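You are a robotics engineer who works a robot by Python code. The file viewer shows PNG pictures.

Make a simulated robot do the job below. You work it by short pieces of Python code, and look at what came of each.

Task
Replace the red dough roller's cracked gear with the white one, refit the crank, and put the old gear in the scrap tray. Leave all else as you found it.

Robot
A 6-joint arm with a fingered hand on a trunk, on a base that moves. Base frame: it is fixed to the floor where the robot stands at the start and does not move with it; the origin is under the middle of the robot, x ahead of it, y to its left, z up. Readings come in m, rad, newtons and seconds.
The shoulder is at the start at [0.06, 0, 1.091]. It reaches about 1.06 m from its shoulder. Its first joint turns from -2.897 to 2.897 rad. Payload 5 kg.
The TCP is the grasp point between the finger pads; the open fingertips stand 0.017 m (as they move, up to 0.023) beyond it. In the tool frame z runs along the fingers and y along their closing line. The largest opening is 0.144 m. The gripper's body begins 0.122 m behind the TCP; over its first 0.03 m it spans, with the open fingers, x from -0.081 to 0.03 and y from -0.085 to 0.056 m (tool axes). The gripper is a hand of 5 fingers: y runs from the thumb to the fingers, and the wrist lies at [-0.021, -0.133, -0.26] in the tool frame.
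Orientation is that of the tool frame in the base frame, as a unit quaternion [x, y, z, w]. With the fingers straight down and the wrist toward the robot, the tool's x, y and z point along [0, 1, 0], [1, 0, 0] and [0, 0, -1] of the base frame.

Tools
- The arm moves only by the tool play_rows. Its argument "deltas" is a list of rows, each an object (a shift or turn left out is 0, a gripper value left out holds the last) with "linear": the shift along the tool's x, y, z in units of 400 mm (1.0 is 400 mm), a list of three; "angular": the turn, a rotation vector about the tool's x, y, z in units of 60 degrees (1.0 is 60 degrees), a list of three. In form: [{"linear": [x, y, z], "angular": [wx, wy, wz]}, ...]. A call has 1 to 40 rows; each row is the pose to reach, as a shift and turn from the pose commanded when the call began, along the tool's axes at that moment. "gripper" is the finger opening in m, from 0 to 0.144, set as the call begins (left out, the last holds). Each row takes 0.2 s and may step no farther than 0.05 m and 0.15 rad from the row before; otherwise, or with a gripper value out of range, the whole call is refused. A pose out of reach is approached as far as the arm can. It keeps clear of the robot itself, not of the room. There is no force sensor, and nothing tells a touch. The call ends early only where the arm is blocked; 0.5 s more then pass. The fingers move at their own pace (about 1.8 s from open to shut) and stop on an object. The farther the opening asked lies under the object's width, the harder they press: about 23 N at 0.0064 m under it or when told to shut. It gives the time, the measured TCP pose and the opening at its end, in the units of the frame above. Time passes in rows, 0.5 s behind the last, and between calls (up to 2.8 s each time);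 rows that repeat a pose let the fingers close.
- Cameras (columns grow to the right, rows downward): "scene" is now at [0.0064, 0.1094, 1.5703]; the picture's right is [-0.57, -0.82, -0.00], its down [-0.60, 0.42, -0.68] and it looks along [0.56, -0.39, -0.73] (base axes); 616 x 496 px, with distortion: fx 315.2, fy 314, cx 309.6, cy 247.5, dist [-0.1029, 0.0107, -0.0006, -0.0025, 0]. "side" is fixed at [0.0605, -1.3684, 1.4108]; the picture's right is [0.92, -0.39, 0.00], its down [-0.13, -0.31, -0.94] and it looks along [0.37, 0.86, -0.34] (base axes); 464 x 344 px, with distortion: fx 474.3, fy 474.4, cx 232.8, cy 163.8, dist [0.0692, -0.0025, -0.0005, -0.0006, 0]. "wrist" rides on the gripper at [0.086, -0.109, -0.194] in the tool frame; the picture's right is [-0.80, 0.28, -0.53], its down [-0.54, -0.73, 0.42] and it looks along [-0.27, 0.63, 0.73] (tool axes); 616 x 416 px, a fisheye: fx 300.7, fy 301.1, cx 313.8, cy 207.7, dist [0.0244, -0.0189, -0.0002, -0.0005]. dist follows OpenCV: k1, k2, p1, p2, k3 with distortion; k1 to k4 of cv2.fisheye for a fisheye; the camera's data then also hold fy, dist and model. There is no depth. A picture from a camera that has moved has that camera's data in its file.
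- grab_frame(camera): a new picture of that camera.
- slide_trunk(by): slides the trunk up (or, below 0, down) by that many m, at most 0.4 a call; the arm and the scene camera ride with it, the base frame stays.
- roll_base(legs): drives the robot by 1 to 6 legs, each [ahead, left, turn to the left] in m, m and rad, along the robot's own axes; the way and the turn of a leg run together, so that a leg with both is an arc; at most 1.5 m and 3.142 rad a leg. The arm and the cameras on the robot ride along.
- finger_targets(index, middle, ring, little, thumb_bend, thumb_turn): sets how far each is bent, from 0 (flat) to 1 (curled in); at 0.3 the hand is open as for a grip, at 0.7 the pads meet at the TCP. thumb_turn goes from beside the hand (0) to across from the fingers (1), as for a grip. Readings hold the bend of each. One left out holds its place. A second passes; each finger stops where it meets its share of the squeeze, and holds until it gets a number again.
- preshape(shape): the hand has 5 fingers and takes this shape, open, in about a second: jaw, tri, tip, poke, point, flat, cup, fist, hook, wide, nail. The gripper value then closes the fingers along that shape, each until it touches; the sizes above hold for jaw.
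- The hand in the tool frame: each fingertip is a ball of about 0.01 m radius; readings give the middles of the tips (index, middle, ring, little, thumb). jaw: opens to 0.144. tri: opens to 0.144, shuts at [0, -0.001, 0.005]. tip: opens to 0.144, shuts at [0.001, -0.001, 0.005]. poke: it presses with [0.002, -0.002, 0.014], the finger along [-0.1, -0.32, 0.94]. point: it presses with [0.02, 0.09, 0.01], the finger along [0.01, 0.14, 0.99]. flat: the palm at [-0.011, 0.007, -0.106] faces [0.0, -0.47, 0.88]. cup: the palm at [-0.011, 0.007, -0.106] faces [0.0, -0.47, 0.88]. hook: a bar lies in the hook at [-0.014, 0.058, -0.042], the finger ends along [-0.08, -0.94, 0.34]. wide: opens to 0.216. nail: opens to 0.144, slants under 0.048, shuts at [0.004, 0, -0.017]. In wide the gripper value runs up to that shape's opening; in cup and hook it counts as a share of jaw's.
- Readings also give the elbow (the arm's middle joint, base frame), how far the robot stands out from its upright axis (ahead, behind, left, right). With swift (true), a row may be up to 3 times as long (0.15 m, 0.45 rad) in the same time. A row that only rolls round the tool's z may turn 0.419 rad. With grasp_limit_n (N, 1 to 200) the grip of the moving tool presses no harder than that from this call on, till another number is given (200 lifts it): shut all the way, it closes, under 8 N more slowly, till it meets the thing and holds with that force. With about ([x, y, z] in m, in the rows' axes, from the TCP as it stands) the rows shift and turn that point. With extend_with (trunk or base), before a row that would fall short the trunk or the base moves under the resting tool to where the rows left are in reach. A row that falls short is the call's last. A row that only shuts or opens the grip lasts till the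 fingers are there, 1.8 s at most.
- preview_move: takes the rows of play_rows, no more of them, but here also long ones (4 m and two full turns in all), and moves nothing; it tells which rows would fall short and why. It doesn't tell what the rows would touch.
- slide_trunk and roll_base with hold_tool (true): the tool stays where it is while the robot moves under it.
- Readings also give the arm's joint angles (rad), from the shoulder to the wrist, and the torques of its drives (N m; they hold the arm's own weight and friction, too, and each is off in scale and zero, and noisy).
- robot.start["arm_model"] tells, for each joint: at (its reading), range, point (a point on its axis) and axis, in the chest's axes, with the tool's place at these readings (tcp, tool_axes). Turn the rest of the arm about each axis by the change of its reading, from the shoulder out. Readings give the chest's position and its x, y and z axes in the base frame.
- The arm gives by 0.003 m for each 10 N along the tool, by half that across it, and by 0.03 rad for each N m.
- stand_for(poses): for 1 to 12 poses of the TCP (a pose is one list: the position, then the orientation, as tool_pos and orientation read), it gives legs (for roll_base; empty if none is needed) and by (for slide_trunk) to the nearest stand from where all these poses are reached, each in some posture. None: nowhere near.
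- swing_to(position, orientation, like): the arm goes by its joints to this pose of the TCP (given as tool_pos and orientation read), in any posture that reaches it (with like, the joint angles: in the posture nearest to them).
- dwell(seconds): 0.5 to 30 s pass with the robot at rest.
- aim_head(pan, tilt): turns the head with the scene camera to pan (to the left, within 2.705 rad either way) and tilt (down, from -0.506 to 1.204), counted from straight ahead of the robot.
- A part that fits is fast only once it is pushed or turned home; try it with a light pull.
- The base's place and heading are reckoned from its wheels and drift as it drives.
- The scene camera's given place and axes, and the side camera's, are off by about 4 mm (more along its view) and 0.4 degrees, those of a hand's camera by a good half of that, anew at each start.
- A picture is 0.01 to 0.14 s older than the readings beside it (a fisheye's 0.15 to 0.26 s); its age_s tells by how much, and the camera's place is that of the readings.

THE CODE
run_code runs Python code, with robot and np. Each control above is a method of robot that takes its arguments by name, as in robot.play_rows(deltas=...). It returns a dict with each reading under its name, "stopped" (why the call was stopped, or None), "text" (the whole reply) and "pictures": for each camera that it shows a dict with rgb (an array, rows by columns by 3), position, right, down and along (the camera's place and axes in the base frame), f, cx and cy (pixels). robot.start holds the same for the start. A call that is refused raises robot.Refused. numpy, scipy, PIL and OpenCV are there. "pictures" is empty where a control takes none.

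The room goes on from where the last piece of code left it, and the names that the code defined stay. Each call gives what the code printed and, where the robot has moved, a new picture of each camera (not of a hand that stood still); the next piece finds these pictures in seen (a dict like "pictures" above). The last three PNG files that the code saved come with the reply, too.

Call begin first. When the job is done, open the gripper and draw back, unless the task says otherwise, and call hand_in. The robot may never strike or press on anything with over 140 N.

Request:
begin()

```text
The code runs in /workdir/runs/start0.
clock: 0.0
tool_pos: [0.3476, -0.3847, 1.1019]
orientation: [0.707, 0.707, 0.001, -0.001]
finger_gap: 0.1437
shape: jaw
bend: [0.3, 0.3, 0.3, 0.3, 0.3, 0.97]
fingertips: [[0.009, 0.0809, 0.0048], [-0.0157, 0.0816, 0.0057], [-0.0394, 0.0833, -0.0004], [-0.0612, 0.0806, -0.0262], [0.0002, -0.0827, 0.0028]]
joint angles: [1.21, -0.026, 0.0, 1.892, 0.305, 1.319, -1.836]
joint torques: [-1.79, -19.69, 0.58, -17.18, 2.12, 0.66, -0.26]
elbow: [0.0696, -0.0283, 1.4466]
trunk travel left (down, up): [-0.5, 0.09]
robot x, y, heading: [0.0025, 0.0008, -0.0]
stands out: [0.455, 0.319, 0.319, 0.474]
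chest position: [0.0003, -0.0003, 1.0914]
chest axes: [[1.0, 0.0, -0.0001], [0.0, 1.0, 0.0006], [0.0001, -0.0006, 1.0]]
head pan, tilt: [-0.602, 0.824]
at 0 s; pictures: scene, wrist, side
```

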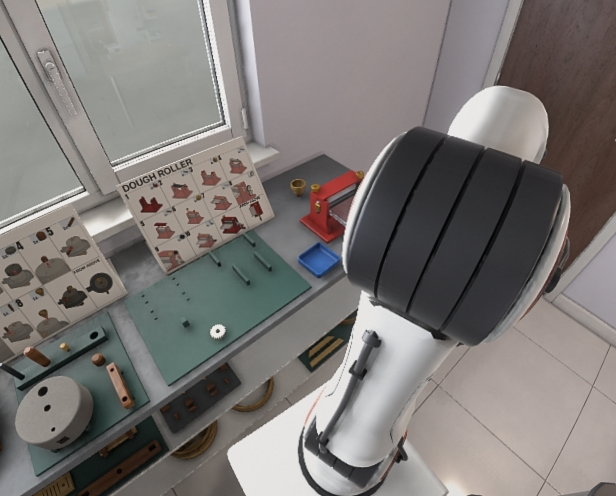

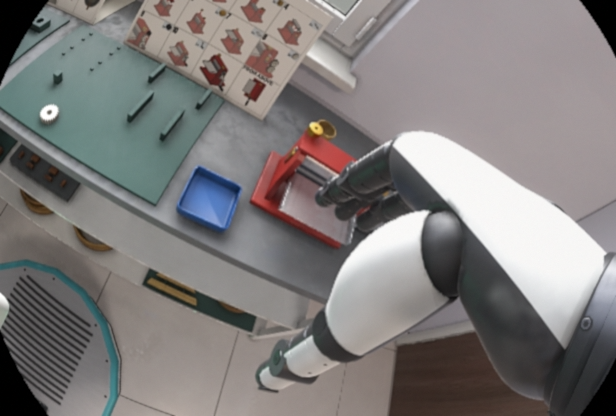

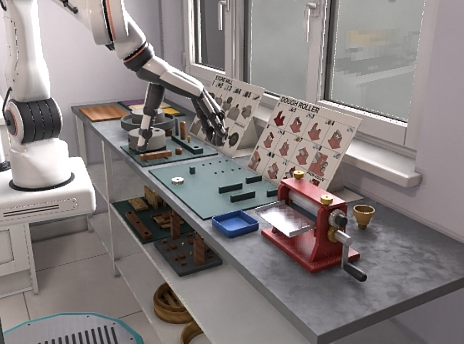

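```python
import numpy as np, cv2
from PIL import Image
s=robot.start
for k,v in s.items():
    if k not in('pictures','text'): print(k,v)
for c,p in s['pictures'].items():
    print(c,{k:v for k,v in p.items() if k!='rgb'})
def up(rgb,box,sc,name):
    x0,y0,x1,y1=box
    im=cv2.resize(rgb[y0:y1,x0:x1],None,fx=sc,fy=sc,interpolation=cv2.INTER_CUBIC)
    Image.fromarray(im).save(name)
up(s['pictures']['side']['rgb'],(200,150,400,300),5,'a.png')
up(s['pictures']['scene']['rgb'],(110,130,380,300),4,'b.png')
up(s['pictures']['wrist']['rgb'],(110,0,400,260),4,'c.png')
```

```text
stopped None
clock 0.0
tool_pos [0.3476, -0.3847, 1.1019]
orientation [0.707, 0.707, 0.001, -0.001]
finger_gap 0.1437
shape jaw
bend [0.3, 0.3, 0.3, 0.3, 0.3, 0.97]
fingertips [[0.009, 0.0809, 0.0048], [-0.0157, 0.0816, 0.0057], [-0.0394, 0.0833, -0.0004], [-0.0612, 0.0806, -0.0262], [0.0002, -0.0827, 0.0028]]
joint angles [1.21, -0.026, 0.0, 1.892, 0.305, 1.319, -1.836]
joint torques [-1.79, -19.69, 0.58, -17.18, 2.12, 0.66, -0.26]
elbow [0.0696, -0.0283, 1.4466]
trunk travel left (down, up) [-0.5, 0.09]
robot x, y, heading [0.0025, 0.0008, -0.0]
stands out [0.455, 0.319, 0.319, 0.474]
chest position [0.0003, -0.0003, 1.0914]
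chest axes [[1.0, 0.0, -0.0001], [0.0, 1.0, 0.0006], [0.0001, -0.0006, 1.0]]
head pan, tilt [-0.602, 0.824]
arm_model {'at': [1.20934, -0.02583, 0.0, 1.89246, 0.30578, 1.31964, -1.83556], 'range': [[-2.86234, 2.86234], [-1.46608, 2.05949], [0.0, 0.0], [0.03491, 2.56563], [-2.86234, 2.86234], [-2.86234, 2.86234], [-3.00197, 3.00197]], 'point': [[0.0599, 0.0005, -0.1714], [0.0599, 0.0006, 0.0002], [0.0589, 0.0032, 0.1063], [0.0704, -0.0272, 0.3549], [0.1189, -0.1554, 0.3541], [0.2133, -0.405, 0.273], [0.2554, -0.4051, 0.2171]], 'axis': [[0.0001, -0.0006, -1.0], [0.9354, 0.3536, -0.0001], [0.0, 0.0, 0.0], [0.9354, 0.3536, -0.0001], [0.3383, -0.8949, -0.291], [0.9685, -0.2265, 0.1037], [0.6019, -0.0005, -0.7986]], 'slides': [False, False, False, False, False, False, False], 'tcp': [0.3466, -0.3839, 0.0127], 'tool_axes': [[0.0, 1.0, -0.0007], [1.0, 0.0, 0.0001], [0.0001, -0.0007, -1.0]]}
scene {'position': array([0.0064, 0.1094, 1.5703]), 'right': array([-5.670e-01, -8.237e-01, -4.000e-04]), 'down': array([-0.6041,  0.4161, -0.6797]), 'along': array([ 0.5601, -0.3851, -0.7335]), 'f': 315.2, 'cx': 309.6, 'cy': 247.5, 'fy': 314.0, 'dist': array([-0.1029,  0.0107, -0.0006, -0.0025,  0.    ]), 'model': 'radial', 'age_s': 0.097}
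wrist {'position': array([ 0.2381, -0.2978,  1.2952]), 'right': array([ 0.2845, -0.7957,  0.5347]), 'down': array([-0.7257, -0.5432, -0.4223]), 'along': array([ 0.6265, -0.2679, -0.732 ]), 'f': 300.7, 'cx': 313.8, 'cy': 207.7, 'fy': 301.1, 'dist': array([ 0.0244, -0.0189, -0.0002, -0.0005]), 'model': 'fisheye', 'age_s': 0.214}
side {'position': array([ 0.0605, -1.3684,  1.4108]), 'right': array([ 0.919 , -0.3941,  0.    ]), 'down': array([-0.1349, -0.3146, -0.9396]), 'along': array([ 0.3703,  0.8635, -0.3423]), 'f': 474.3, 'cx': 232.8, 'cy': 163.8, 'fy': 474.4, 'dist': array([ 0.0692, -0.0025, -0.0005, -0.0006,  0.    ]), 'model': 'radial', 'age_s': 0.096}
at 0 s; pictures: a.png, b.png, c.png
```

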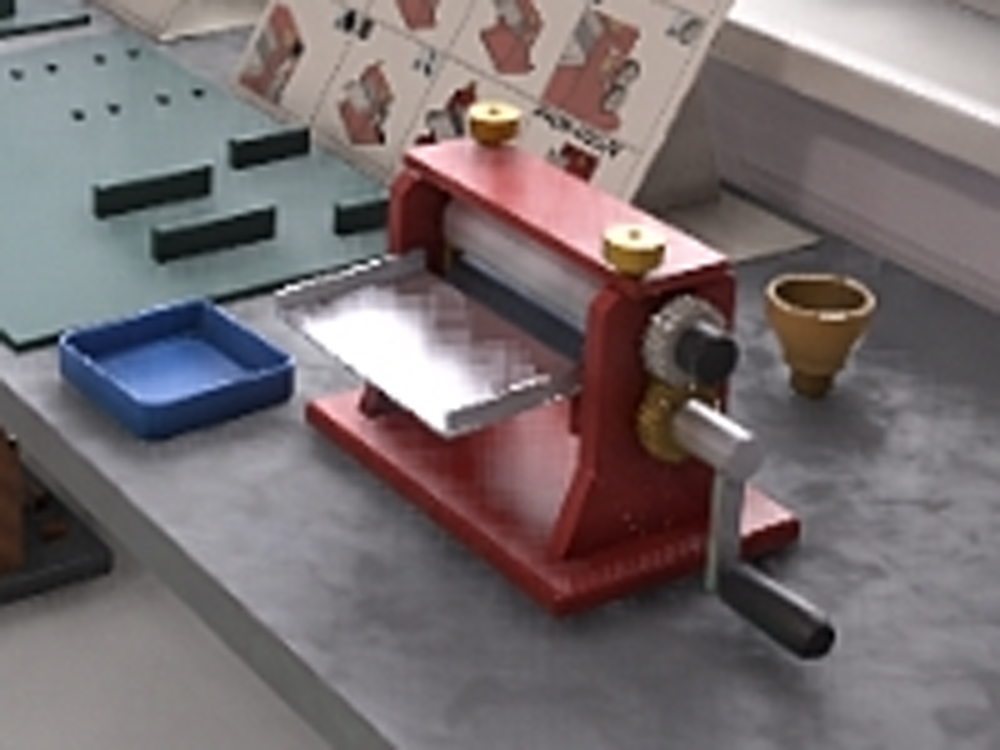

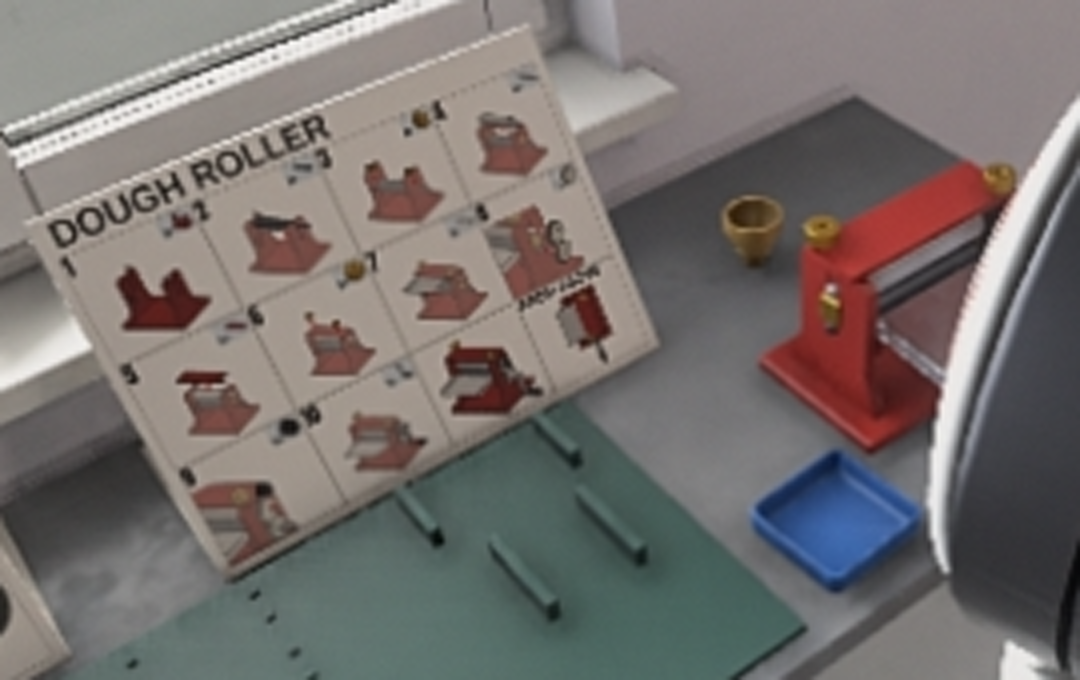

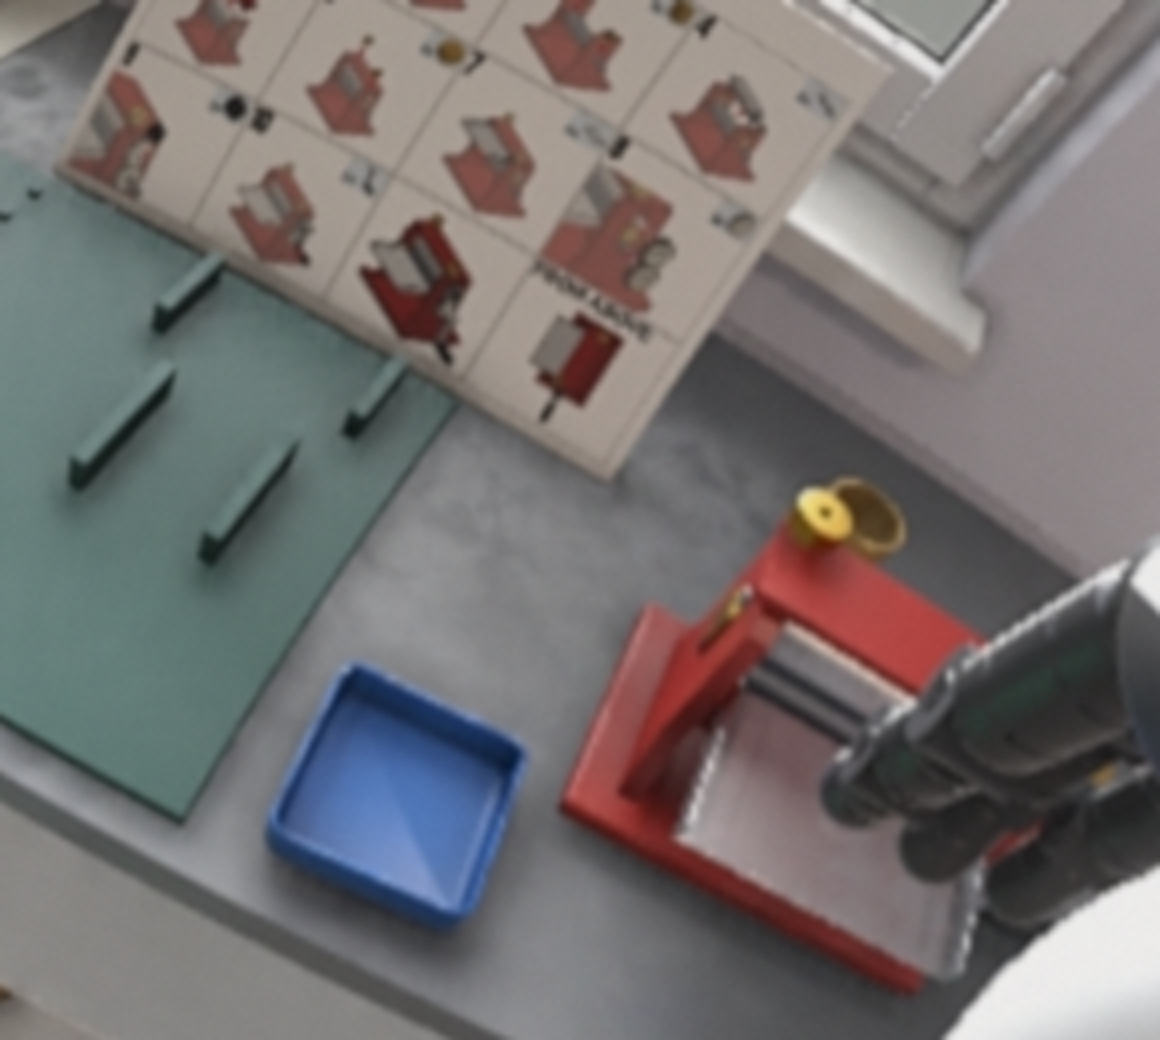

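```python
from scipy.spatial.transform import Rotation as Rot
from scipy.optimize import least_squares
np.set_printoptions(precision=4,suppress=True)
def Kof(p): return np.array([[p['f'],0,p['cx']],[0,p.get('fy',p['f']),p['cy']],[0,0,1.]])
def Rof(p): return np.array([p['right'],p['down'],p['along']]).T
def ray(p,uv):
    pts=np.array(uv,float).reshape(1,1,2)
    if p['model']=='fisheye': n=cv2.fisheye.undistortPoints(pts,Kof(p),np.array(p['dist'],float).reshape(4,1))
    else: n=cv2.undistortPointsIter(pts,Kof(p),np.array(p['dist'],float),None,None,(cv2.TERM_CRITERIA_COUNT|cv2.TERM_CRITERIA_EPS,100,1e-9))
    d=Rof(p)@np.array([n[0,0,0],n[0,0,1],1.]); return np.array(p['position'],float),d/np.linalg.norm(d)
def proj(p,X):
    X=np.array(X,float).reshape(-1,3); c=(X-p['position'])@Rof(p)
    if p['model']=='fisheye':
        r=np.hypot(c[:,0],c[:,1]); th=np.arctan2(r,c[:,2]); k=p['dist']
        td=th*(1+k[0]*th**2+k[1]*th**4+k[2]*th**6+k[3]*th**8); sc=td/np.maximum(r,1e-12)
        uv=np.stack([p['f']*c[:,0]*sc+p['cx'],p['fy']*c[:,1]*sc+p['cy']],1)
    else: uv=cv2.projectPoints(c.reshape(-1,1,3),np.zeros(3),np.zeros(3),Kof(p),np.array(p['dist'],float))[0].reshape(-1,2)
    return uv if len(uv)>1 else uv[0]
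def tri(*obs):
    A=np.zeros((3,3));b=np.zeros(3);rs=[]
    for p,uv in obs:
        o,d=ray(p,uv);M=np.eye(3)-np.outer(d,d);A+=M;b+=M@o;rs.append((o,M))
    X=np.linalg.solve(A,b); return X,np.array([np.linalg.norm(M@(X-o)) for o,M in rs])
def onplane(p,uv,val,ax=2):
    o,d=ray(p,uv); return o+d*(val-o[ax])/d[ax]
P0=s['pictures'];sc0,wr0,sd0=P0['scene'],P0['wrist'],P0['side']
def z(box,sc,u,v): return (box[0]+(u+.5)/sc-.5,box[1]+(v+.5)/sc-.5)
A=lambda u,v:(sd0,z((200,150),5,u,v));B=lambda u,v:(sc0,z((110,130),4,u,v));C=lambda u,v:(wr0,z((110,0),4,u,v))
print('nutL',tri(A(494,113),B(821,226),C(825,513)))
print('nutR',tri(A(634,238),B(999,174)))
print('base FL',tri(A(308,405),B(872,440),C(563,803)))
print('base FR',tri(A(558,595),C(920,985)))
print('gear',tri((sd0,(178,180)),(sc0,(218,331)),(wr0,(49,113))))
print('mat corner',tri(A(17,345),B(805,628),C(182,822)))
print('tray',tri(A(150,412),C(465,915)),tri(A(62,338),B(835,585),C(270,828)))
print('funnel',tri(A(820,293),B(752,213)))
```

```text
nutL (array([ 0.6765, -0.3688,  0.9674]), array([0.003 , 0.0036, 0.004 ]))
nutR (array([ 0.6507, -0.5381,  0.9684]), array([0.0019, 0.0019]))
base FL (array([ 0.5787, -0.3533,  0.8093]), array([0.0033, 0.0065, 0.0065]))
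base FR (array([ 0.6039, -0.5649,  0.8073]), array([0.002, 0.002]))
gear (array([0.4774, 0.0875, 0.8073]), array([0.0046, 0.0035, 0.0064]))
mat corner (array([ 0.4635, -0.2062,  0.797 ]), array([0.0022, 0.0027, 0.0034]))
tray (array([ 0.4956, -0.333 ,  0.8091]), array([0.0004, 0.0004])) (array([ 0.4766, -0.2418,  0.8135]), array([0.0034, 0.0041, 0.0029]))
funnel (array([ 0.8577, -0.4214,  0.8522]), array([0.0027, 0.0027]))
at 0 s; pictures: none, as the robot has not moved
```

```python
print('board TR',tri(B(526,27),C(890,70),(sd0,(362,119))))
print('board BR',tri(B(659,346),C(608,478)))
print('board BL',tri(B(229,579),C(53,171)))
print('board TL',tri(B(24,220),(sd0,(280,94))))
for n,uv in dict(FR=(317,343),BR=(463,276)).items(): print(n,onplane(sd0,uv,0.79))
print('table far corner',onplane(*B(853,95),0.79))
for n,uv in dict(FL=(308,405),FR=(558,595),BR=(800,520)).items(): print(n,onplane(*A(*uv),0.808))
for n,uv in dict(FL=(872,440),BL=(763,360)).items(): print(n,onplane(*B(*uv),0.808))
for n,uv in dict(FL=(563,803),BL=(650,604),FR=(920,985)).items(): print(n,onplane(*C(*uv),0.808))
last=dict(s)
def upd(r):
    global last
    for k,v in r.items():
        if k not in('pictures',): last[k]=v
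    return r
def pose(r=None):
    r=r or last
    return np.array(r['tool_pos'],float),Rot.from_quat(r['orientation']).as_matrix()
def show(r=None):
    r=r or last
    p,R=pose(r); print('pos',p,'x',R[:,0],'y',R[:,1],'z',R[:,2],'gap',r['finger_gap'],'stopped',r.get('stopped'),'\n  q',r['joint angles'],'tq',r['joint torques'],'clock',r['clock'])
import inspect
print([m for m in dir(robot) if not m.startswith('_')])
r=robot.preview_move(deltas=[{'linear':[0.5,0.3,0]}]);print(r)
```

```text
board TR (array([ 0.9525, -0.258 ,  1.0566]), array([0.0031, 0.005 , 0.0045]))
board BR (array([ 0.7814, -0.2696,  0.8174]), array([0.0008, 0.0008]))
board BL (array([0.7458, 0.1396, 0.8086]), array([0.0004, 0.0004]))
board TL (array([0.9071, 0.1577, 1.0568]), array([0.005, 0.005]))
FR [ 0.4914 -0.7625  0.79  ]
BR [ 0.921  -0.7012  0.79  ]
table far corner [ 1.0686 -0.698   0.79  ]
FL [ 0.5767 -0.3574  0.808 ]
FR [ 0.6006 -0.5673  0.808 ]
BR [ 0.7446 -0.5558  0.808 ]
FL [ 0.5839 -0.3616  0.808 ]
BL [ 0.7203 -0.3413  0.808 ]
FL [ 0.5782 -0.3469  0.808 ]
BL [ 0.7256 -0.332   0.808 ]
FR [ 0.6059 -0.5653  0.808 ]
['Refused', 'start']
{'stopped': None, 'text': 'every row is in reach\nfingertips at the last pose, as now bent (base frame): [[0.548, -0.176, 1.098], [0.549, -0.201, 1.097], [0.55, -0.224, 1.103], [0.547, -0.246, 1.129], [0.384, -0.185, 1.1]]', 'every row is in reach': '', 'fingertips at the last pose, as now bent (base frame)': [[0.548, -0.176, 1.098], [0.549, -0.201, 1.097], [0.55, -0.224, 1.103], [0.547, -0.246, 1.129], [0.384, -0.185, 1.1]], 'pictures': {}}
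at 0 s; pictures: scene, wrist, side
```

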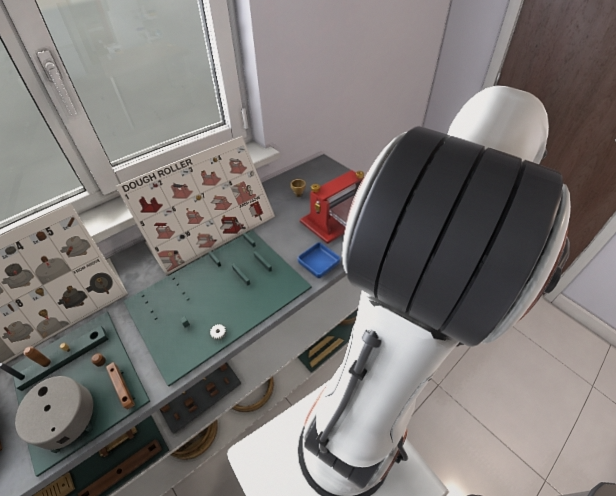

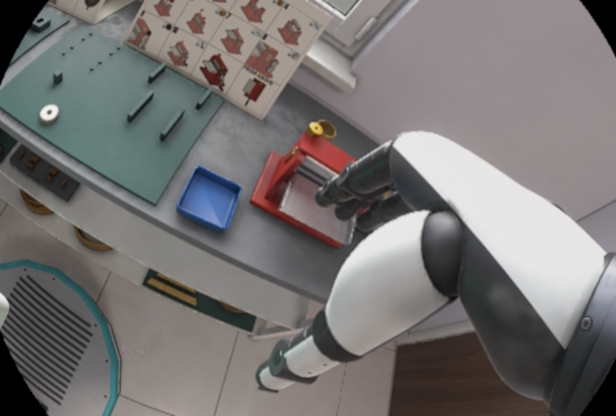

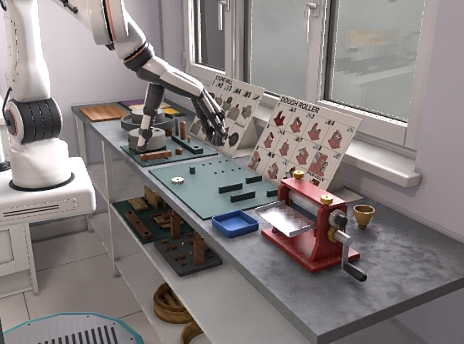

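```python
def rows_to(p0,R0,targets,step=0.04,astep=0.12):
    rows=[];pp,RR=p0,R0
    for p,R in targets:
        p=np.array(p,float);rv=Rot.from_matrix(RR.T@R).as_rotvec()
        n=max(1,int(np.ceil(max(np.linalg.norm(p-pp)/step,np.linalg.norm(rv)/astep)-1e-9)))
        for i in range(1,n+1):
            pi=pp+(p-pp)*i/n;Ri=RR@Rot.from_rotvec(rv*i/n).as_matrix()
            rows.append({'linear':[float(x) for x in R0.T@(pi-p0)/0.4],'angular':[float(x) for x in Rot.from_matrix(R0.T@Ri).as_rotvec()/(np.pi/3)]})
        pp,RR=p,R
    return rows
def move(p=None,R=None,via=(),step=0.04,astep=0.12,hold=1,quiet=False,**kw):
    p0,R0=pose()
    p=p0 if p is None else np.array(p,float);R=R0 if R is None else R
    rows=rows_to(p0,R0,list(via)+[(p,R)],step,astep);rows+= [rows[-1]]*hold
    assert len(rows)<=40,len(rows)
    r=upd(robot.play_rows(deltas=rows,**kw))
    if not quiet:
        show(r);p1,R1=pose(r);print('  err mm',(p1-p)*1000,'deg',np.degrees(Rot.from_matrix(R1@R.T).as_rotvec()))
    return r
def prev(p,R,via=()):
    p0,R0=pose();rows=rows_to(p0,R0,list(via)+[(p,R)],0.1,0.3)
    t=robot.preview_move(deltas=rows)['text'];print(t);return t
Rdown=np.array([[0,1,0],[1,0,0],[0,0,-1.]]).T
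def grab(c): return robot.grab_frame(camera=c)['pictures'][c]
r=move([0.69,-0.15,0.98],Rdown,via=[([0.6,-0.15,1.1],Rdown)])
print(r['text'])
w=grab('wrist');up(w['rgb'],(100,20,460,300),3.5,'a.png')
```

```text
pos [ 0.6909 -0.1532  0.9805] x [0.     1.     0.0028] y [1. 0. 0.] z [ 0.      0.0028 -1.    ] gap 0.1436 stopped None 
  q [0.339, 0.328, 0.0, 1.768, 0.319, 0.545, -0.827] tq [-1.34, -28.41, 0.66, -17.71, 0.74, -1.25, -0.24] clock 4.0
  err mm [ 0.9 -3.2  0.5] deg [0.1621 0.     0.    ]
clock: 4.0
tool_pos: [0.6909, -0.1532, 0.9805]
orientation: [0.707, 0.707, 0.001, -0.001]
finger_gap: 0.1436
shape: jaw
bend: [0.3, 0.3, 0.3, 0.3, 0.3, 0.97]
fingertips: [[0.009, 0.0809, 0.0048], [-0.0157, 0.0816, 0.0057], [-0.0394, 0.0833, -0.0004], [-0.0612, 0.0806, -0.0266], [0.0002, -0.0827, 0.0028]]
joint angles: [0.339, 0.328, 0.0, 1.768, 0.319, 0.545, -0.827]
joint torques: [-1.34, -28.41, 0.66, -17.71, 0.74, -1.25, -0.24]
elbow: [0.2031, -0.05, 1.4125]
joints allow a turn about the tool's z of: [0.0, -1.745]
trunk travel left (down, up): [-0.5, 0.09]
robot x, y, heading: [0.0025, 0.0008, -0.0]
stands out: [0.798, 0.319, 0.319, 0.319]
chest position: [0.0004, 0.0005, 1.09]
chest axes: [[1.0, 0.0, -0.0011], [0.0, 1.0, 0.0001], [0.0011, -0.0001, 1.0]]
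head pan, tilt: [-0.602, 0.824]
at 4 s; pictures: scene, wrist, side, a.png
```

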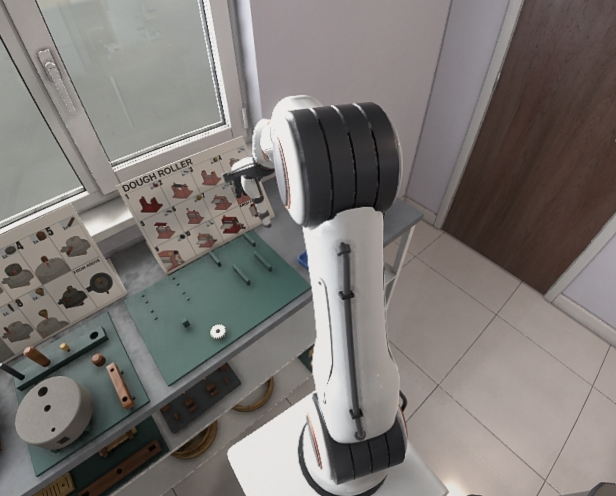

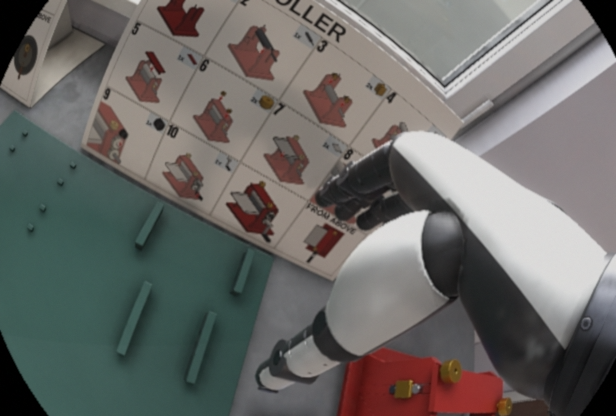

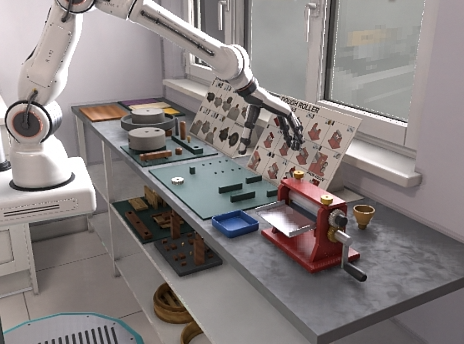

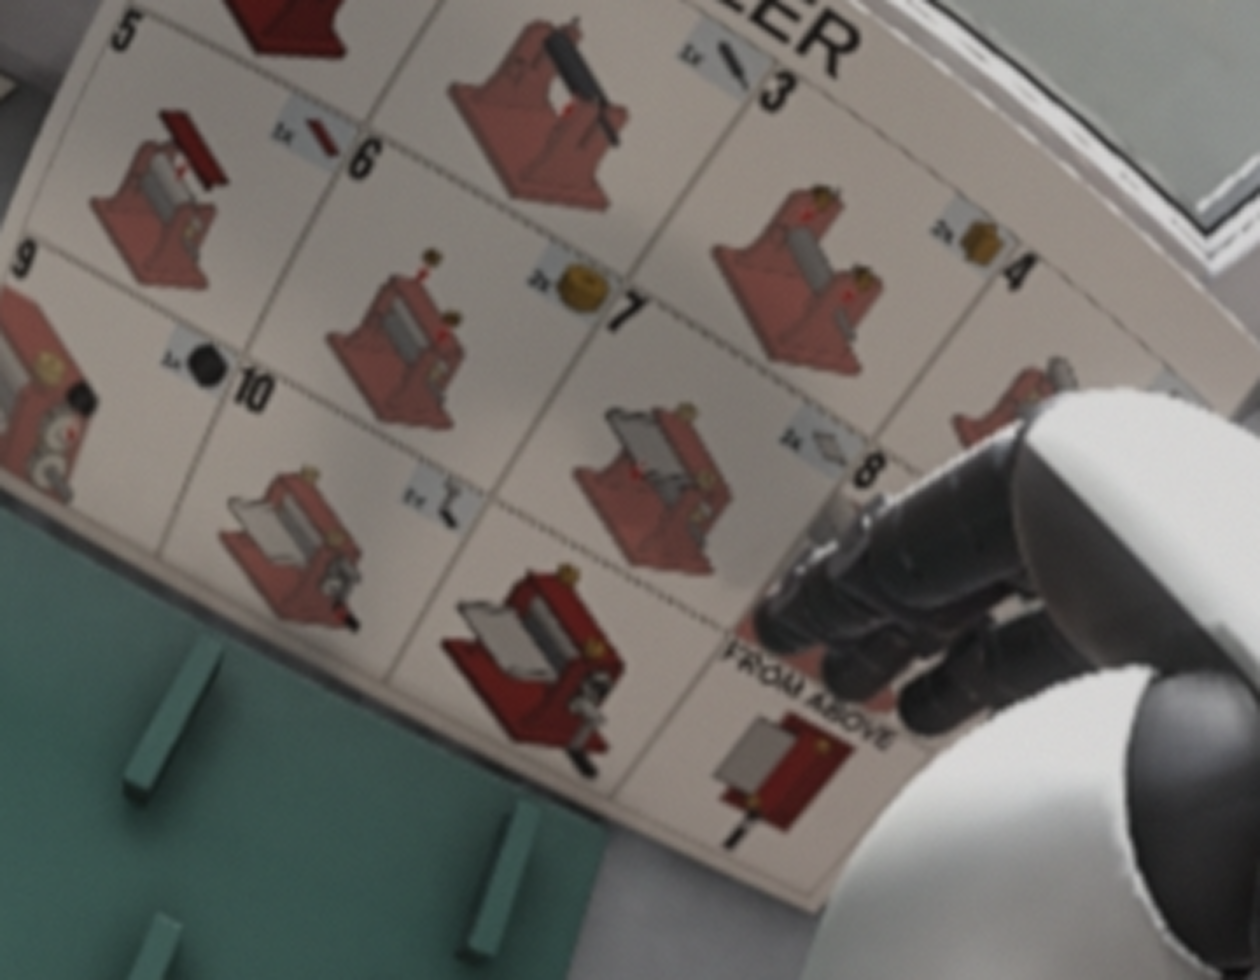

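```python
AM=s['arm_model'];q_at=np.array(AM['at']);rng=np.array(AM['range']);JP=np.array(AM['point']);JA=np.array(AM['axis'])
def fk(q,allp=False):
    R=np.eye(3);t=np.zeros(3);pts=[]
    for i in range(7):
        pts.append(R@JP[i]+t)
        if i==2: continue
        Ri=Rot.from_rotvec(JA[i]/np.linalg.norm(JA[i])*(q[i]-q_at[i])).as_matrix()
        t=t+R@(JP[i]-Ri@JP[i]);R=R@Ri
    p=R@np.array(AM['tcp'])+t;Rt=R@np.array(AM['tool_axes']).T
    return (p,Rt,np.array(pts)) if allp else (p,Rt)
def chest(r=None):
    r=r or last;return np.array(r['chest position']),np.array(r['chest axes']).T
cp,cR=chest();p,R=fk(last['joint angles']);print(cp+cR@p,last['tool_pos']);print(cR@R)
r=move([0.55,-0.0,0.92],Rdown,via=[([0.62,-0.12,0.99],Rdown)])
w=grab('wrist');Wg1=w;u,v=proj(w,[0.477,0.087,0.805]).astype(int);print(u,v)
up(w['rgb'],(max(u-60,0),v-60,u+60,min(v+60,416)),8,'a.png')
```

```text
[ 0.6892 -0.1523  0.9798] [0.6909, -0.1532, 0.9805]
[[ 0.      1.     -0.0012]
 [ 1.     -0.     -0.0001]
 [-0.0001 -0.0012 -1.    ]]
pos [0.5456 0.0054 0.9238] x [ 0.0014  1.     -0.0099] y [ 1.     -0.0014 -0.0014] z [-0.0014 -0.0099 -1.    ] gap 0.1436 stopped None 
  q [0.04, -0.014, 0.0, 2.365, 0.077, 0.169, -0.197] tq [-1.31, -17.19, 1.25, -15.85, 0.09, -1.75, -0.24] clock 5.9
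  err mm [-4.4  5.4  3.8] deg [-0.5669  0.081  -0.081 ]
157 316
at 6 s; pictures: scene, wrist, side, a.png
```

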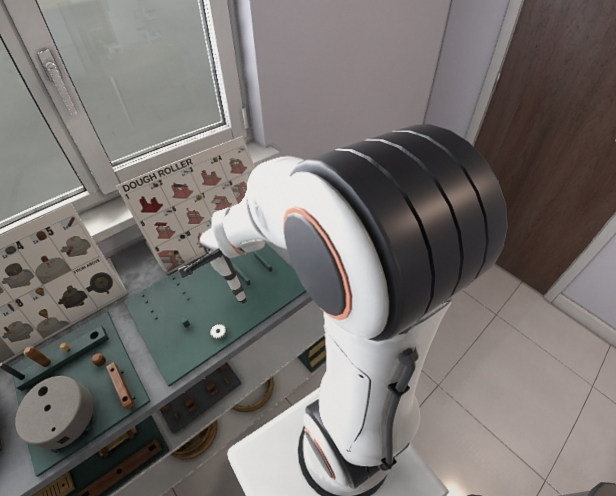

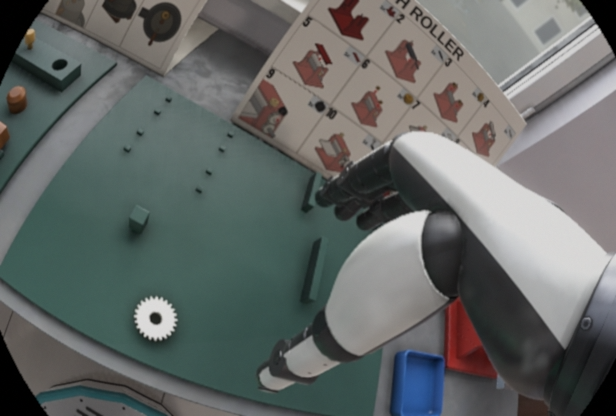

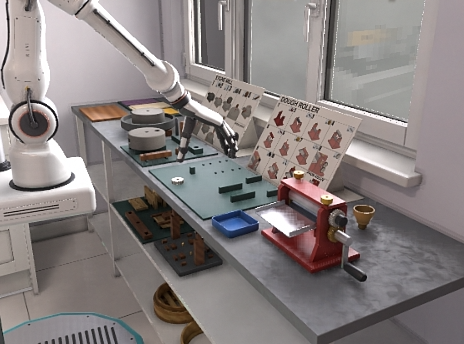

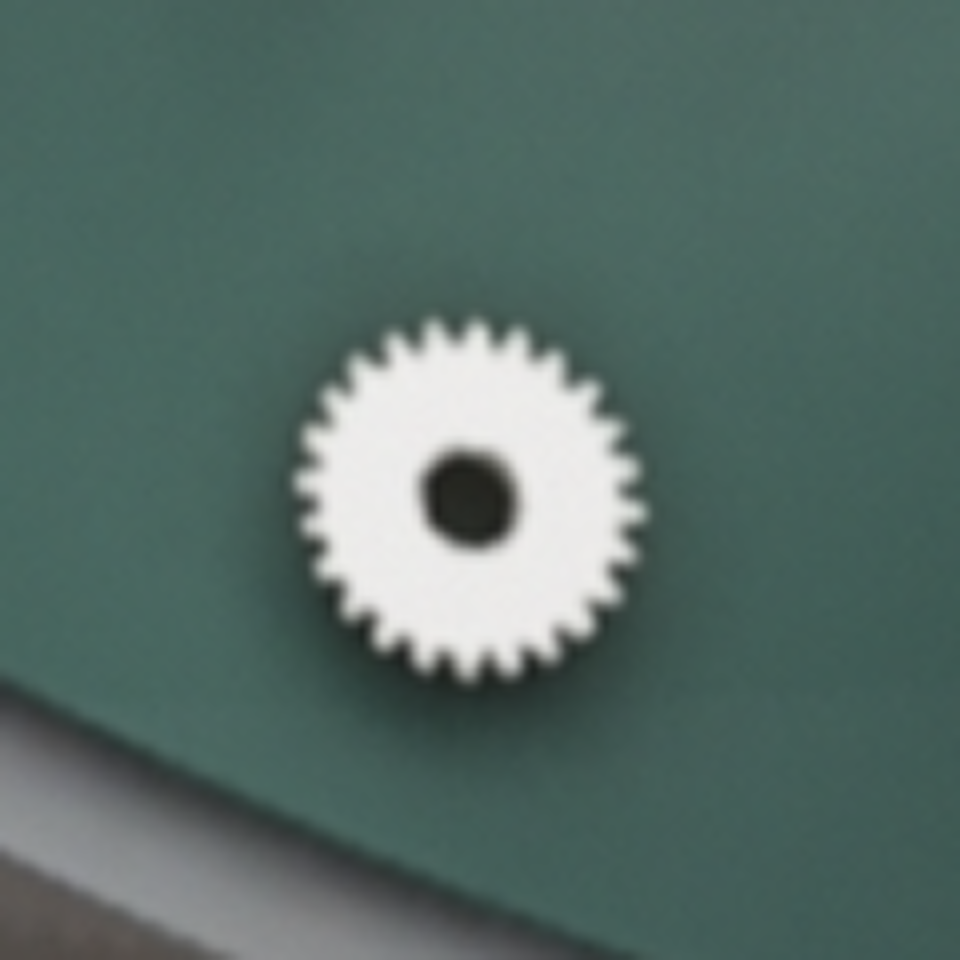

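```python
r=upd(robot.dwell(seconds=0.5));show()
r=move([0.60,-0.1,1.10],Rdown)
ims=[]
for pan in(-1.57,-2.5,1.57):
    upd(robot.aim_head(pan=pan,tilt=0.9));ims.append(grab('scene'))
Image.fromarray(np.hstack([i['rgb'] for i in ims])).save('a.png')
upd(robot.aim_head(pan=-1.0,tilt=0.8));
```

```text
pos [0.5457 0.0049 0.9242] x [ 0.0014  1.     -0.0071] y [ 1.     -0.0014 -0.0014] z [-0.0014 -0.0071 -1.    ] gap 0.1436 stopped None 
  q [0.042, -0.014, 0.0, 2.365, 0.086, 0.173, -0.208] tq [-1.26, -17.63, 1.42, -15.99, 0.06, -1.86, -0.19] clock 6.4
pos [ 0.602  -0.1015  1.0964] x [0. 1. 0.] y [1.     0.     0.0028] z [ 0.0028  0.     -1.    ] gap 0.1436 stopped None 
  q [0.295, -0.04, 0.0, 1.925, 0.101, 0.757, -0.674] tq [-1.68, -19.27, 1.03, -18.55, 0.6, -1.46, -0.16] clock 8.9
  err mm [ 2.  -1.5 -3.6] deg [ 0.     -0.1621  0.    ]
at 19 s; pictures: scene, wrist, side, a.png
```

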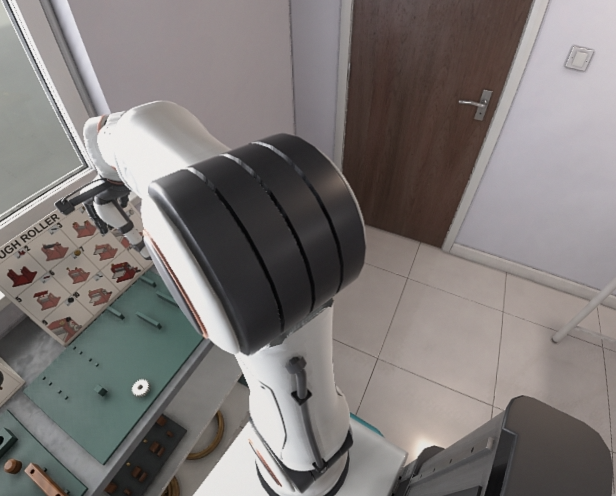

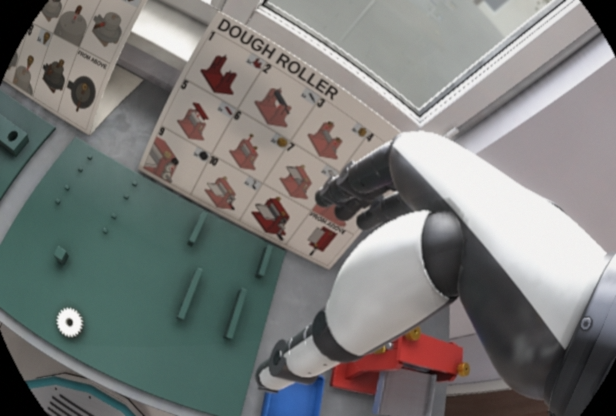

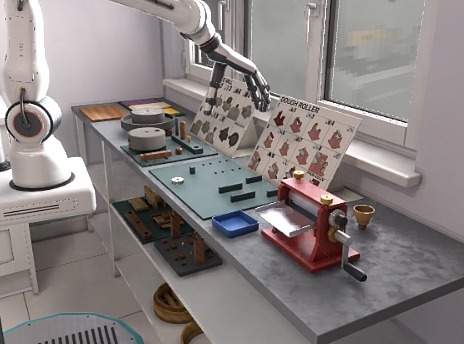

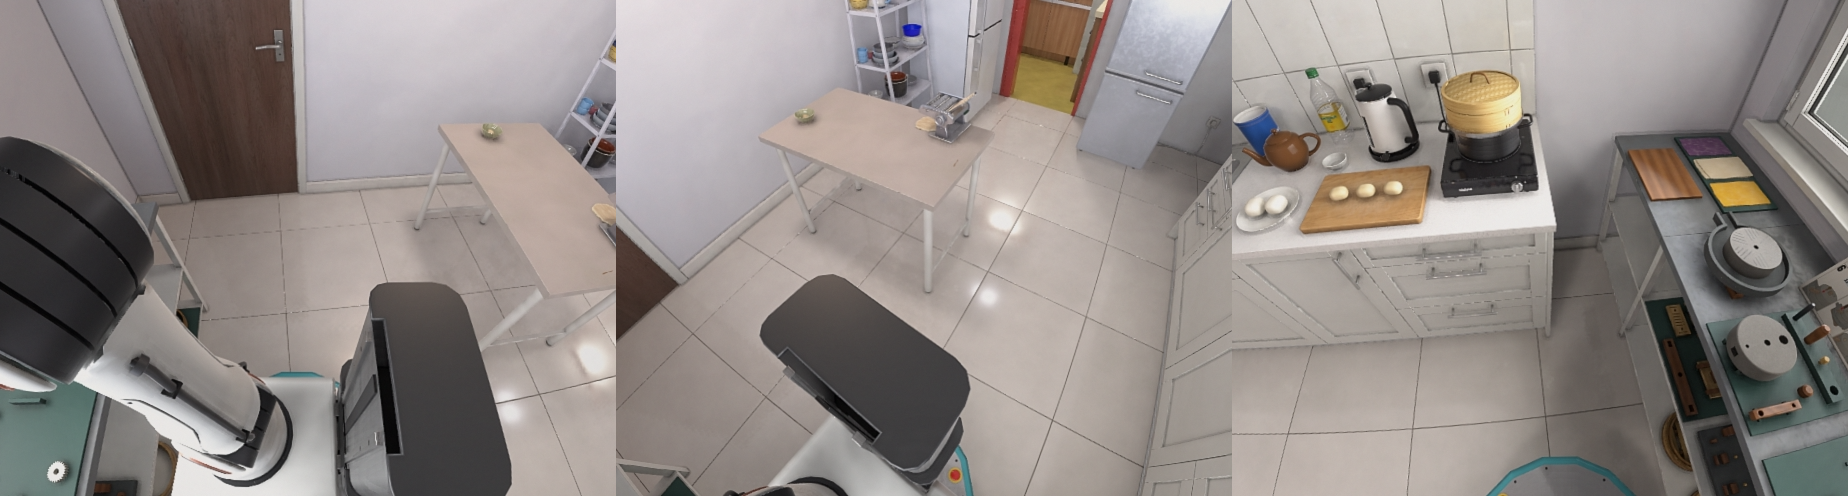

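```python
idx=[0,1,3,4,5,6]
def ik(p,R,q0):
    def f(x):
        q=np.zeros(7);q[idx]=x;pp,RR=fk(q);return np.r_[pp-p,0.2*Rot.from_matrix(RR@R.T).as_rotvec()]
    x0=np.clip(np.array(q0)[idx],rng[idx,0]+1e-3,rng[idx,1]-1e-3)
    o=least_squares(f,x0,bounds=(rng[idx,0],rng[idx,1]));q=np.zeros(7);q[idx]=o.x
    return q,np.linalg.norm(o.fun),np.linalg.svd(o.jac)[1][-1]
def ikall(p,R,n=25):
    out=[];g=np.random.default_rng(0)
    for k in range(n):
        q0=g.uniform(rng[:,0],rng[:,1]+1e-9);q,e,sv=ik(p,R,q0)
        if e<1e-4 and not any(np.abs(q-o[0]).max()<0.02 for o in out): out.append((q,sv))
    return out
def Rz(d): return Rot.from_euler('z',d,degrees=True).as_matrix()
yaw=6.5
Rside=Rz(yaw)@np.array([[0,0,1],[1,0,0],[0,1,0.]]).T
for base in([0,-0.45],[0,-0.65],[0,-0.85]):
    c=np.array([*base,1.09]);print('base',base)
    for nm,p,R in[('side',[0.68,-0.6,0.89],Rside),('side far',[0.69,-0.72,0.92],Rside),('top',[0.68,-0.62,0.89],Rz(yaw)@Rdown),('gear',[0.477,0.087,0.81],Rz(45)@Rdown),('tray',[0.53,-0.28,0.83],Rz(20)@Rdown)]:
        for q,sv in ikall(np.array(p)-c,R,14): print('  ',nm,q.round(2),round(sv,3))
```

```text
base [0, -0.45]
   side [ 0.69  1.34  0.    1.03  0.76  2.07 -1.5 ] 0.067
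   top [ 0.4   0.47  0.    1.81  0.72  0.47 -1.34] 0.037
   top [ 0.4   0.47  0.    1.81 -2.18 -0.47  2.04] 0.037
   gear [-0.9   0.64  0.    1.77  2.49 -0.13 -2.33] 0.01
   gear [-0.9   0.64  0.    1.77 -0.72  0.13  0.74] 0.01
   tray [-0.29  0.25  0.    2.36  2.78  0.14 -2.9 ] 0.011
   tray [-0.29  0.25  0.    2.36 -0.3  -0.14  0.31] 0.011
base [0, -0.65]
   side [ 0.41  1.11  0.    1.53  1.1   1.83 -1.66] 0.09
   side [ 0.41  1.11  0.    1.53 -0.89 -1.83  2.64] 0.086
   side far [ 0.58  1.17  0.    1.29  0.9   1.95 -1.53] 0.081
   side far [ 0.58  1.17  0.    1.29 -0.97 -1.95  2.89] 0.074
   top [ 0.01  0.38  0.    1.96  0.38  0.21 -0.58] 0.018
   top [ 0.01  0.38  0.    1.96 -2.65 -0.21  2.67] 0.018
   gear [-1.08  1.08  0.    0.97 -0.52  0.58  0.42] 0.044
   tray [-0.71  0.44  0.    2.05  1.79 -0.25 -1.37] 0.018
   tray [-0.71  0.44  0.    2.05 -1.48  0.25  1.64] 0.018
base [0, -0.85]
   side [ 0.05  1.05  0.    1.71  1.52  1.67 -1.73] 0.096
   side [ 0.05  1.05  0.    1.71 -0.61 -1.67  2.42] 0.098
   side far [ 0.27  1.02  0.    1.64  1.27  1.74 -1.64] 0.094
   side far [ 0.27  1.02  0.    1.64 -0.8  -1.74  2.58] 0.093
   top [-0.38  0.46  0.    1.83 -0.69  0.32  0.73] 0.026
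   top [-0.38  0.46  0.    1.83  2.61 -0.32 -2.26] 0.026
   tray [-0.96  0.76  0.    1.5   2.44 -0.56 -1.7 ] 0.041
   tray [-0.96  0.76  0.    1.5  -0.99  0.56  1.15] 0.041
at 19 s; pictures: none, as the robot has not moved
```

```python
r=upd(robot.roll_base(legs=[[0,-0.75,0]]));print(r['text'])
upd(robot.aim_head(pan=0.25,tilt=0.8));
c=grab('scene');u,v=proj(c,[0.66,-0.55,0.88]).astype(int);up(c['rgb'],(u-80,v-60,u+80,v+70),7,'a.png')
```

```text
clock: 22.7
tool_pos: [0.6054, -0.8424, 1.0953]
orientation: [0.707, 0.707, 0.001, 0.001]
finger_gap: 0.1436
shape: jaw
bend: [0.3, 0.3, 0.3, 0.3, 0.3, 0.97]
fingertips: [[0.009, 0.0809, 0.0048], [-0.0157, 0.0816, 0.0057], [-0.0394, 0.0833, -0.0004], [-0.0612, 0.0806, -0.0266], [0.0002, -0.0827, 0.0028]]
joint angles: [0.297, -0.04, 0.0, 1.925, 0.101, 0.757, -0.675]
joint torques: [-1.38, -20.33, 1.02, -18.94, 0.61, -1.6, -0.18]
elbow: [0.0858, -0.7502, 1.4469]
trunk travel left (down, up): [-0.5, 0.09]
robot x, y, heading: [0.0047, -0.7382, 0.001]
stands out: [0.711, 0.319, 0.319, 0.319]
chest position: [0.0042, -0.7404, 1.0907]
chest axes: [[1.0, -0.0003, -0.0007], [0.0003, 1.0, -0.0004], [0.0007, 0.0004, 1.0]]
head pan, tilt: [-1.0, 0.798]
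at 25 s; pictures: scene, wrist, side, a.png
```

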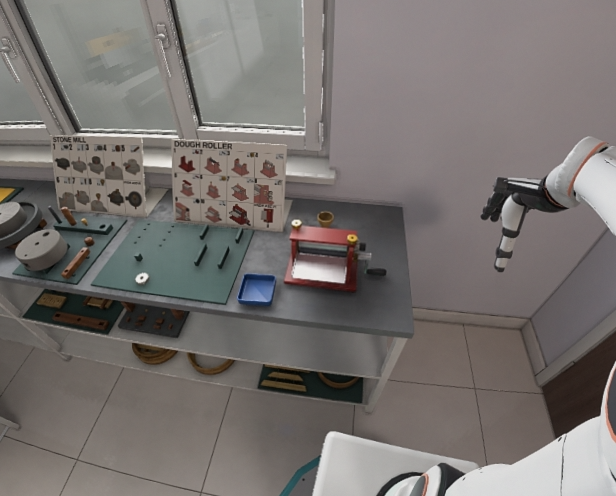

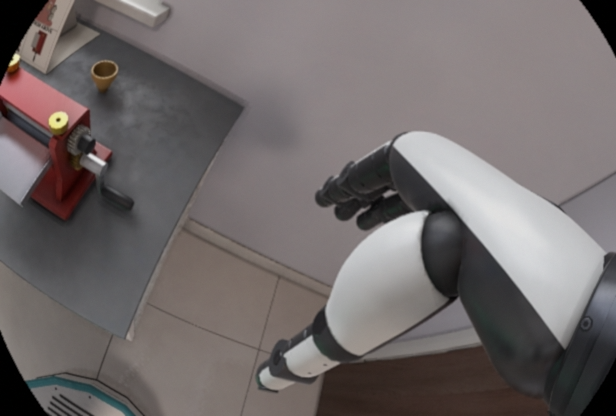

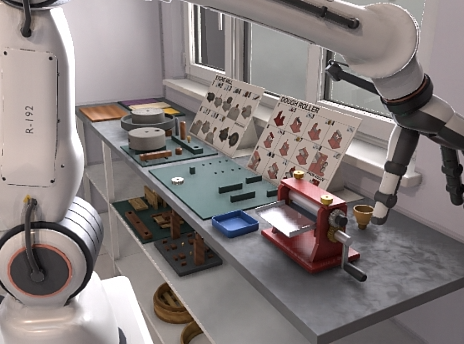

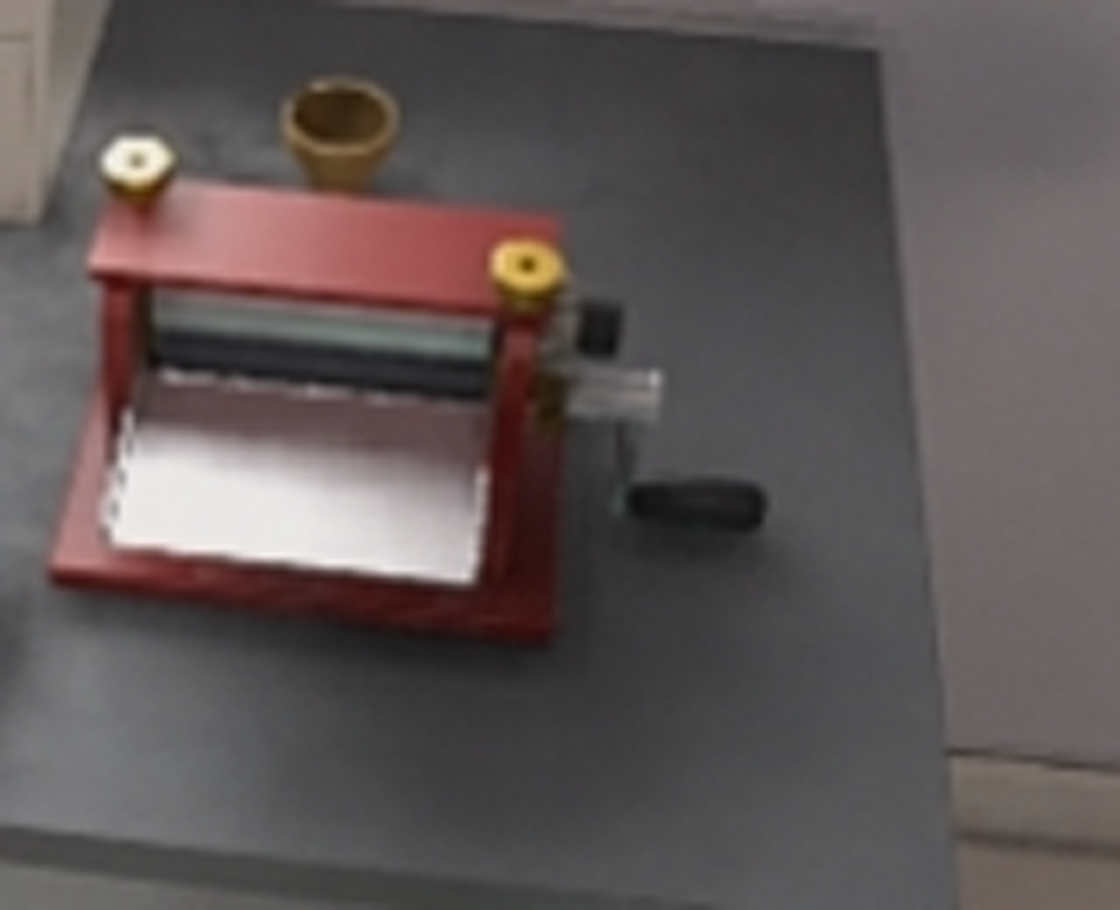

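```python
w=seen['wrist'];c=seen['scene'];sd=seen['side']
print('nutR',tri((w,(58,120)),(c,(352,237))),tri((c,(352,237)),A(634,238)))
print('handle end',tri((w,(130,204)),(c,(385,272))),tri((c,(385,272)),A(820,640)))
print('table corner',tri((w,(128,336)),(c,(413,334))),tri((w,(245,105)),(c,(403,207))))
prev([0.70,-0.80,1.0],Rside)
```

```text
nutR (array([ 0.648 , -0.5261,  0.9802]), array([0.0005, 0.0005])) (array([ 0.662 , -0.5244,  0.9623]), array([0.0039, 0.0039]))
handle end (array([ 0.6758, -0.6367,  0.8351]), array([0.0027, 0.0027])) (array([ 0.6932, -0.6407,  0.8079]), array([0.0031, 0.0031]))
table corner (array([ 0.5073, -0.7381,  0.7882]), array([0.0023, 0.0023])) (array([ 1.0168, -0.6795,  0.8351]), array([0.0023, 0.0023]))
every row is in reach
fingertips at the last pose, as now bent (base frame): [[0.78, -0.786, 1.01], [0.781, -0.785, 0.985], [0.783, -0.791, 0.962], [0.783, -0.818, 0.94], [0.618, -0.807, 1.001]]
at 25 s; pictures: scene, wrist, side
```

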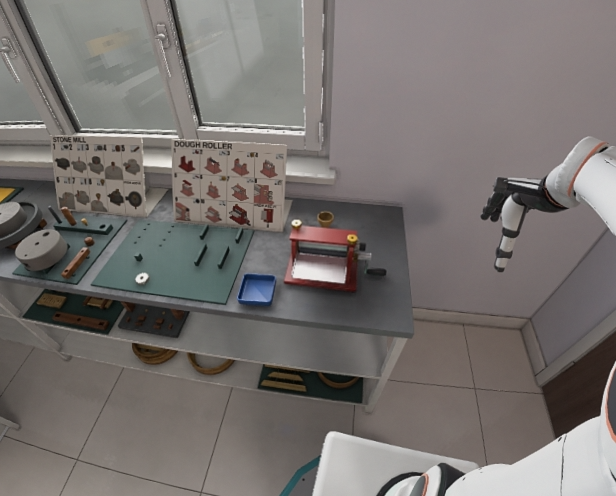

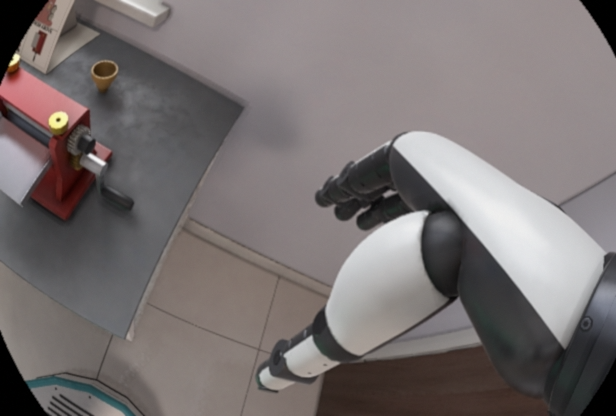

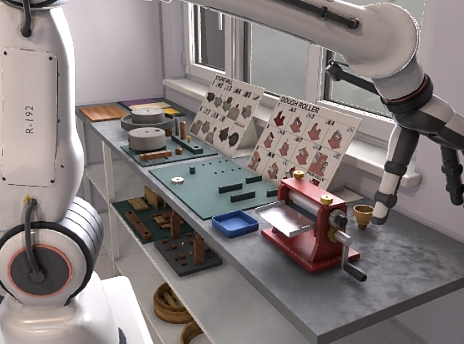

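```python
r=move([0.70,-0.78,1.02],Rside)
r=move([0.70,-0.70,0.95],Rside)
V={}
def look(name,X=None,half=60,sc=8,fn='a.png',wait=0.5):
    if wait: upd(robot.dwell(seconds=wait))
    w=grab('wrist');w['tool']=pose();V[name]=w
    if X is not None:
        u,v=np.round(proj(w,X)).astype(int);x0=max(u-half,0);y0=max(v-half,0);box=(x0,y0,min(x0+2*half,616),min(y0+2*half,416))
        up(w['rgb'],box,sc,fn);w['box']=box;w['sc']=sc;print(name,'box',box,'sc',sc)
    return w
w=look('g1',[0.67,-0.57,0.89],90,6)
```

```text
pos [ 0.7002 -0.7788  1.0191] x [0.0049 0.0013 1.    ] y [ 0.9934  0.1148 -0.005 ] z [-0.1148  0.9934 -0.0007] gap 0.1436 stopped None 
  q [0.531, 0.929, 0.0, 1.454, 0.956, 1.908, -1.422] tq [-1.44, -36.17, 1.0, -12.82, 2.58, 2.87, -0.67] clock 28.6
  err mm [ 0.2  1.2 -0.9] deg [-0.0734  0.2827  0.0916]
pos [ 0.7001 -0.7028  0.9505] x [-0.0007 -0.005   1.    ] y [0.9934 0.1148 0.0013] z [-0.1148  0.9934  0.0049] gap 0.1436 stopped None 
  q [0.415, 1.007, 0.0, 1.539, 1.094, 1.827, -1.557] tq [-0.73, -36.14, 1.6, -11.57, 2.02, 2.88, -0.48] clock 29.8
  err mm [ 0.1 -2.8  0.5] deg [ 0.2892 -0.041   0.0916]
g1 box (np.int64(197), np.int64(242), np.int64(377), 416) sc 6
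at 30 s; pictures: scene, wrist, side, a.png
```

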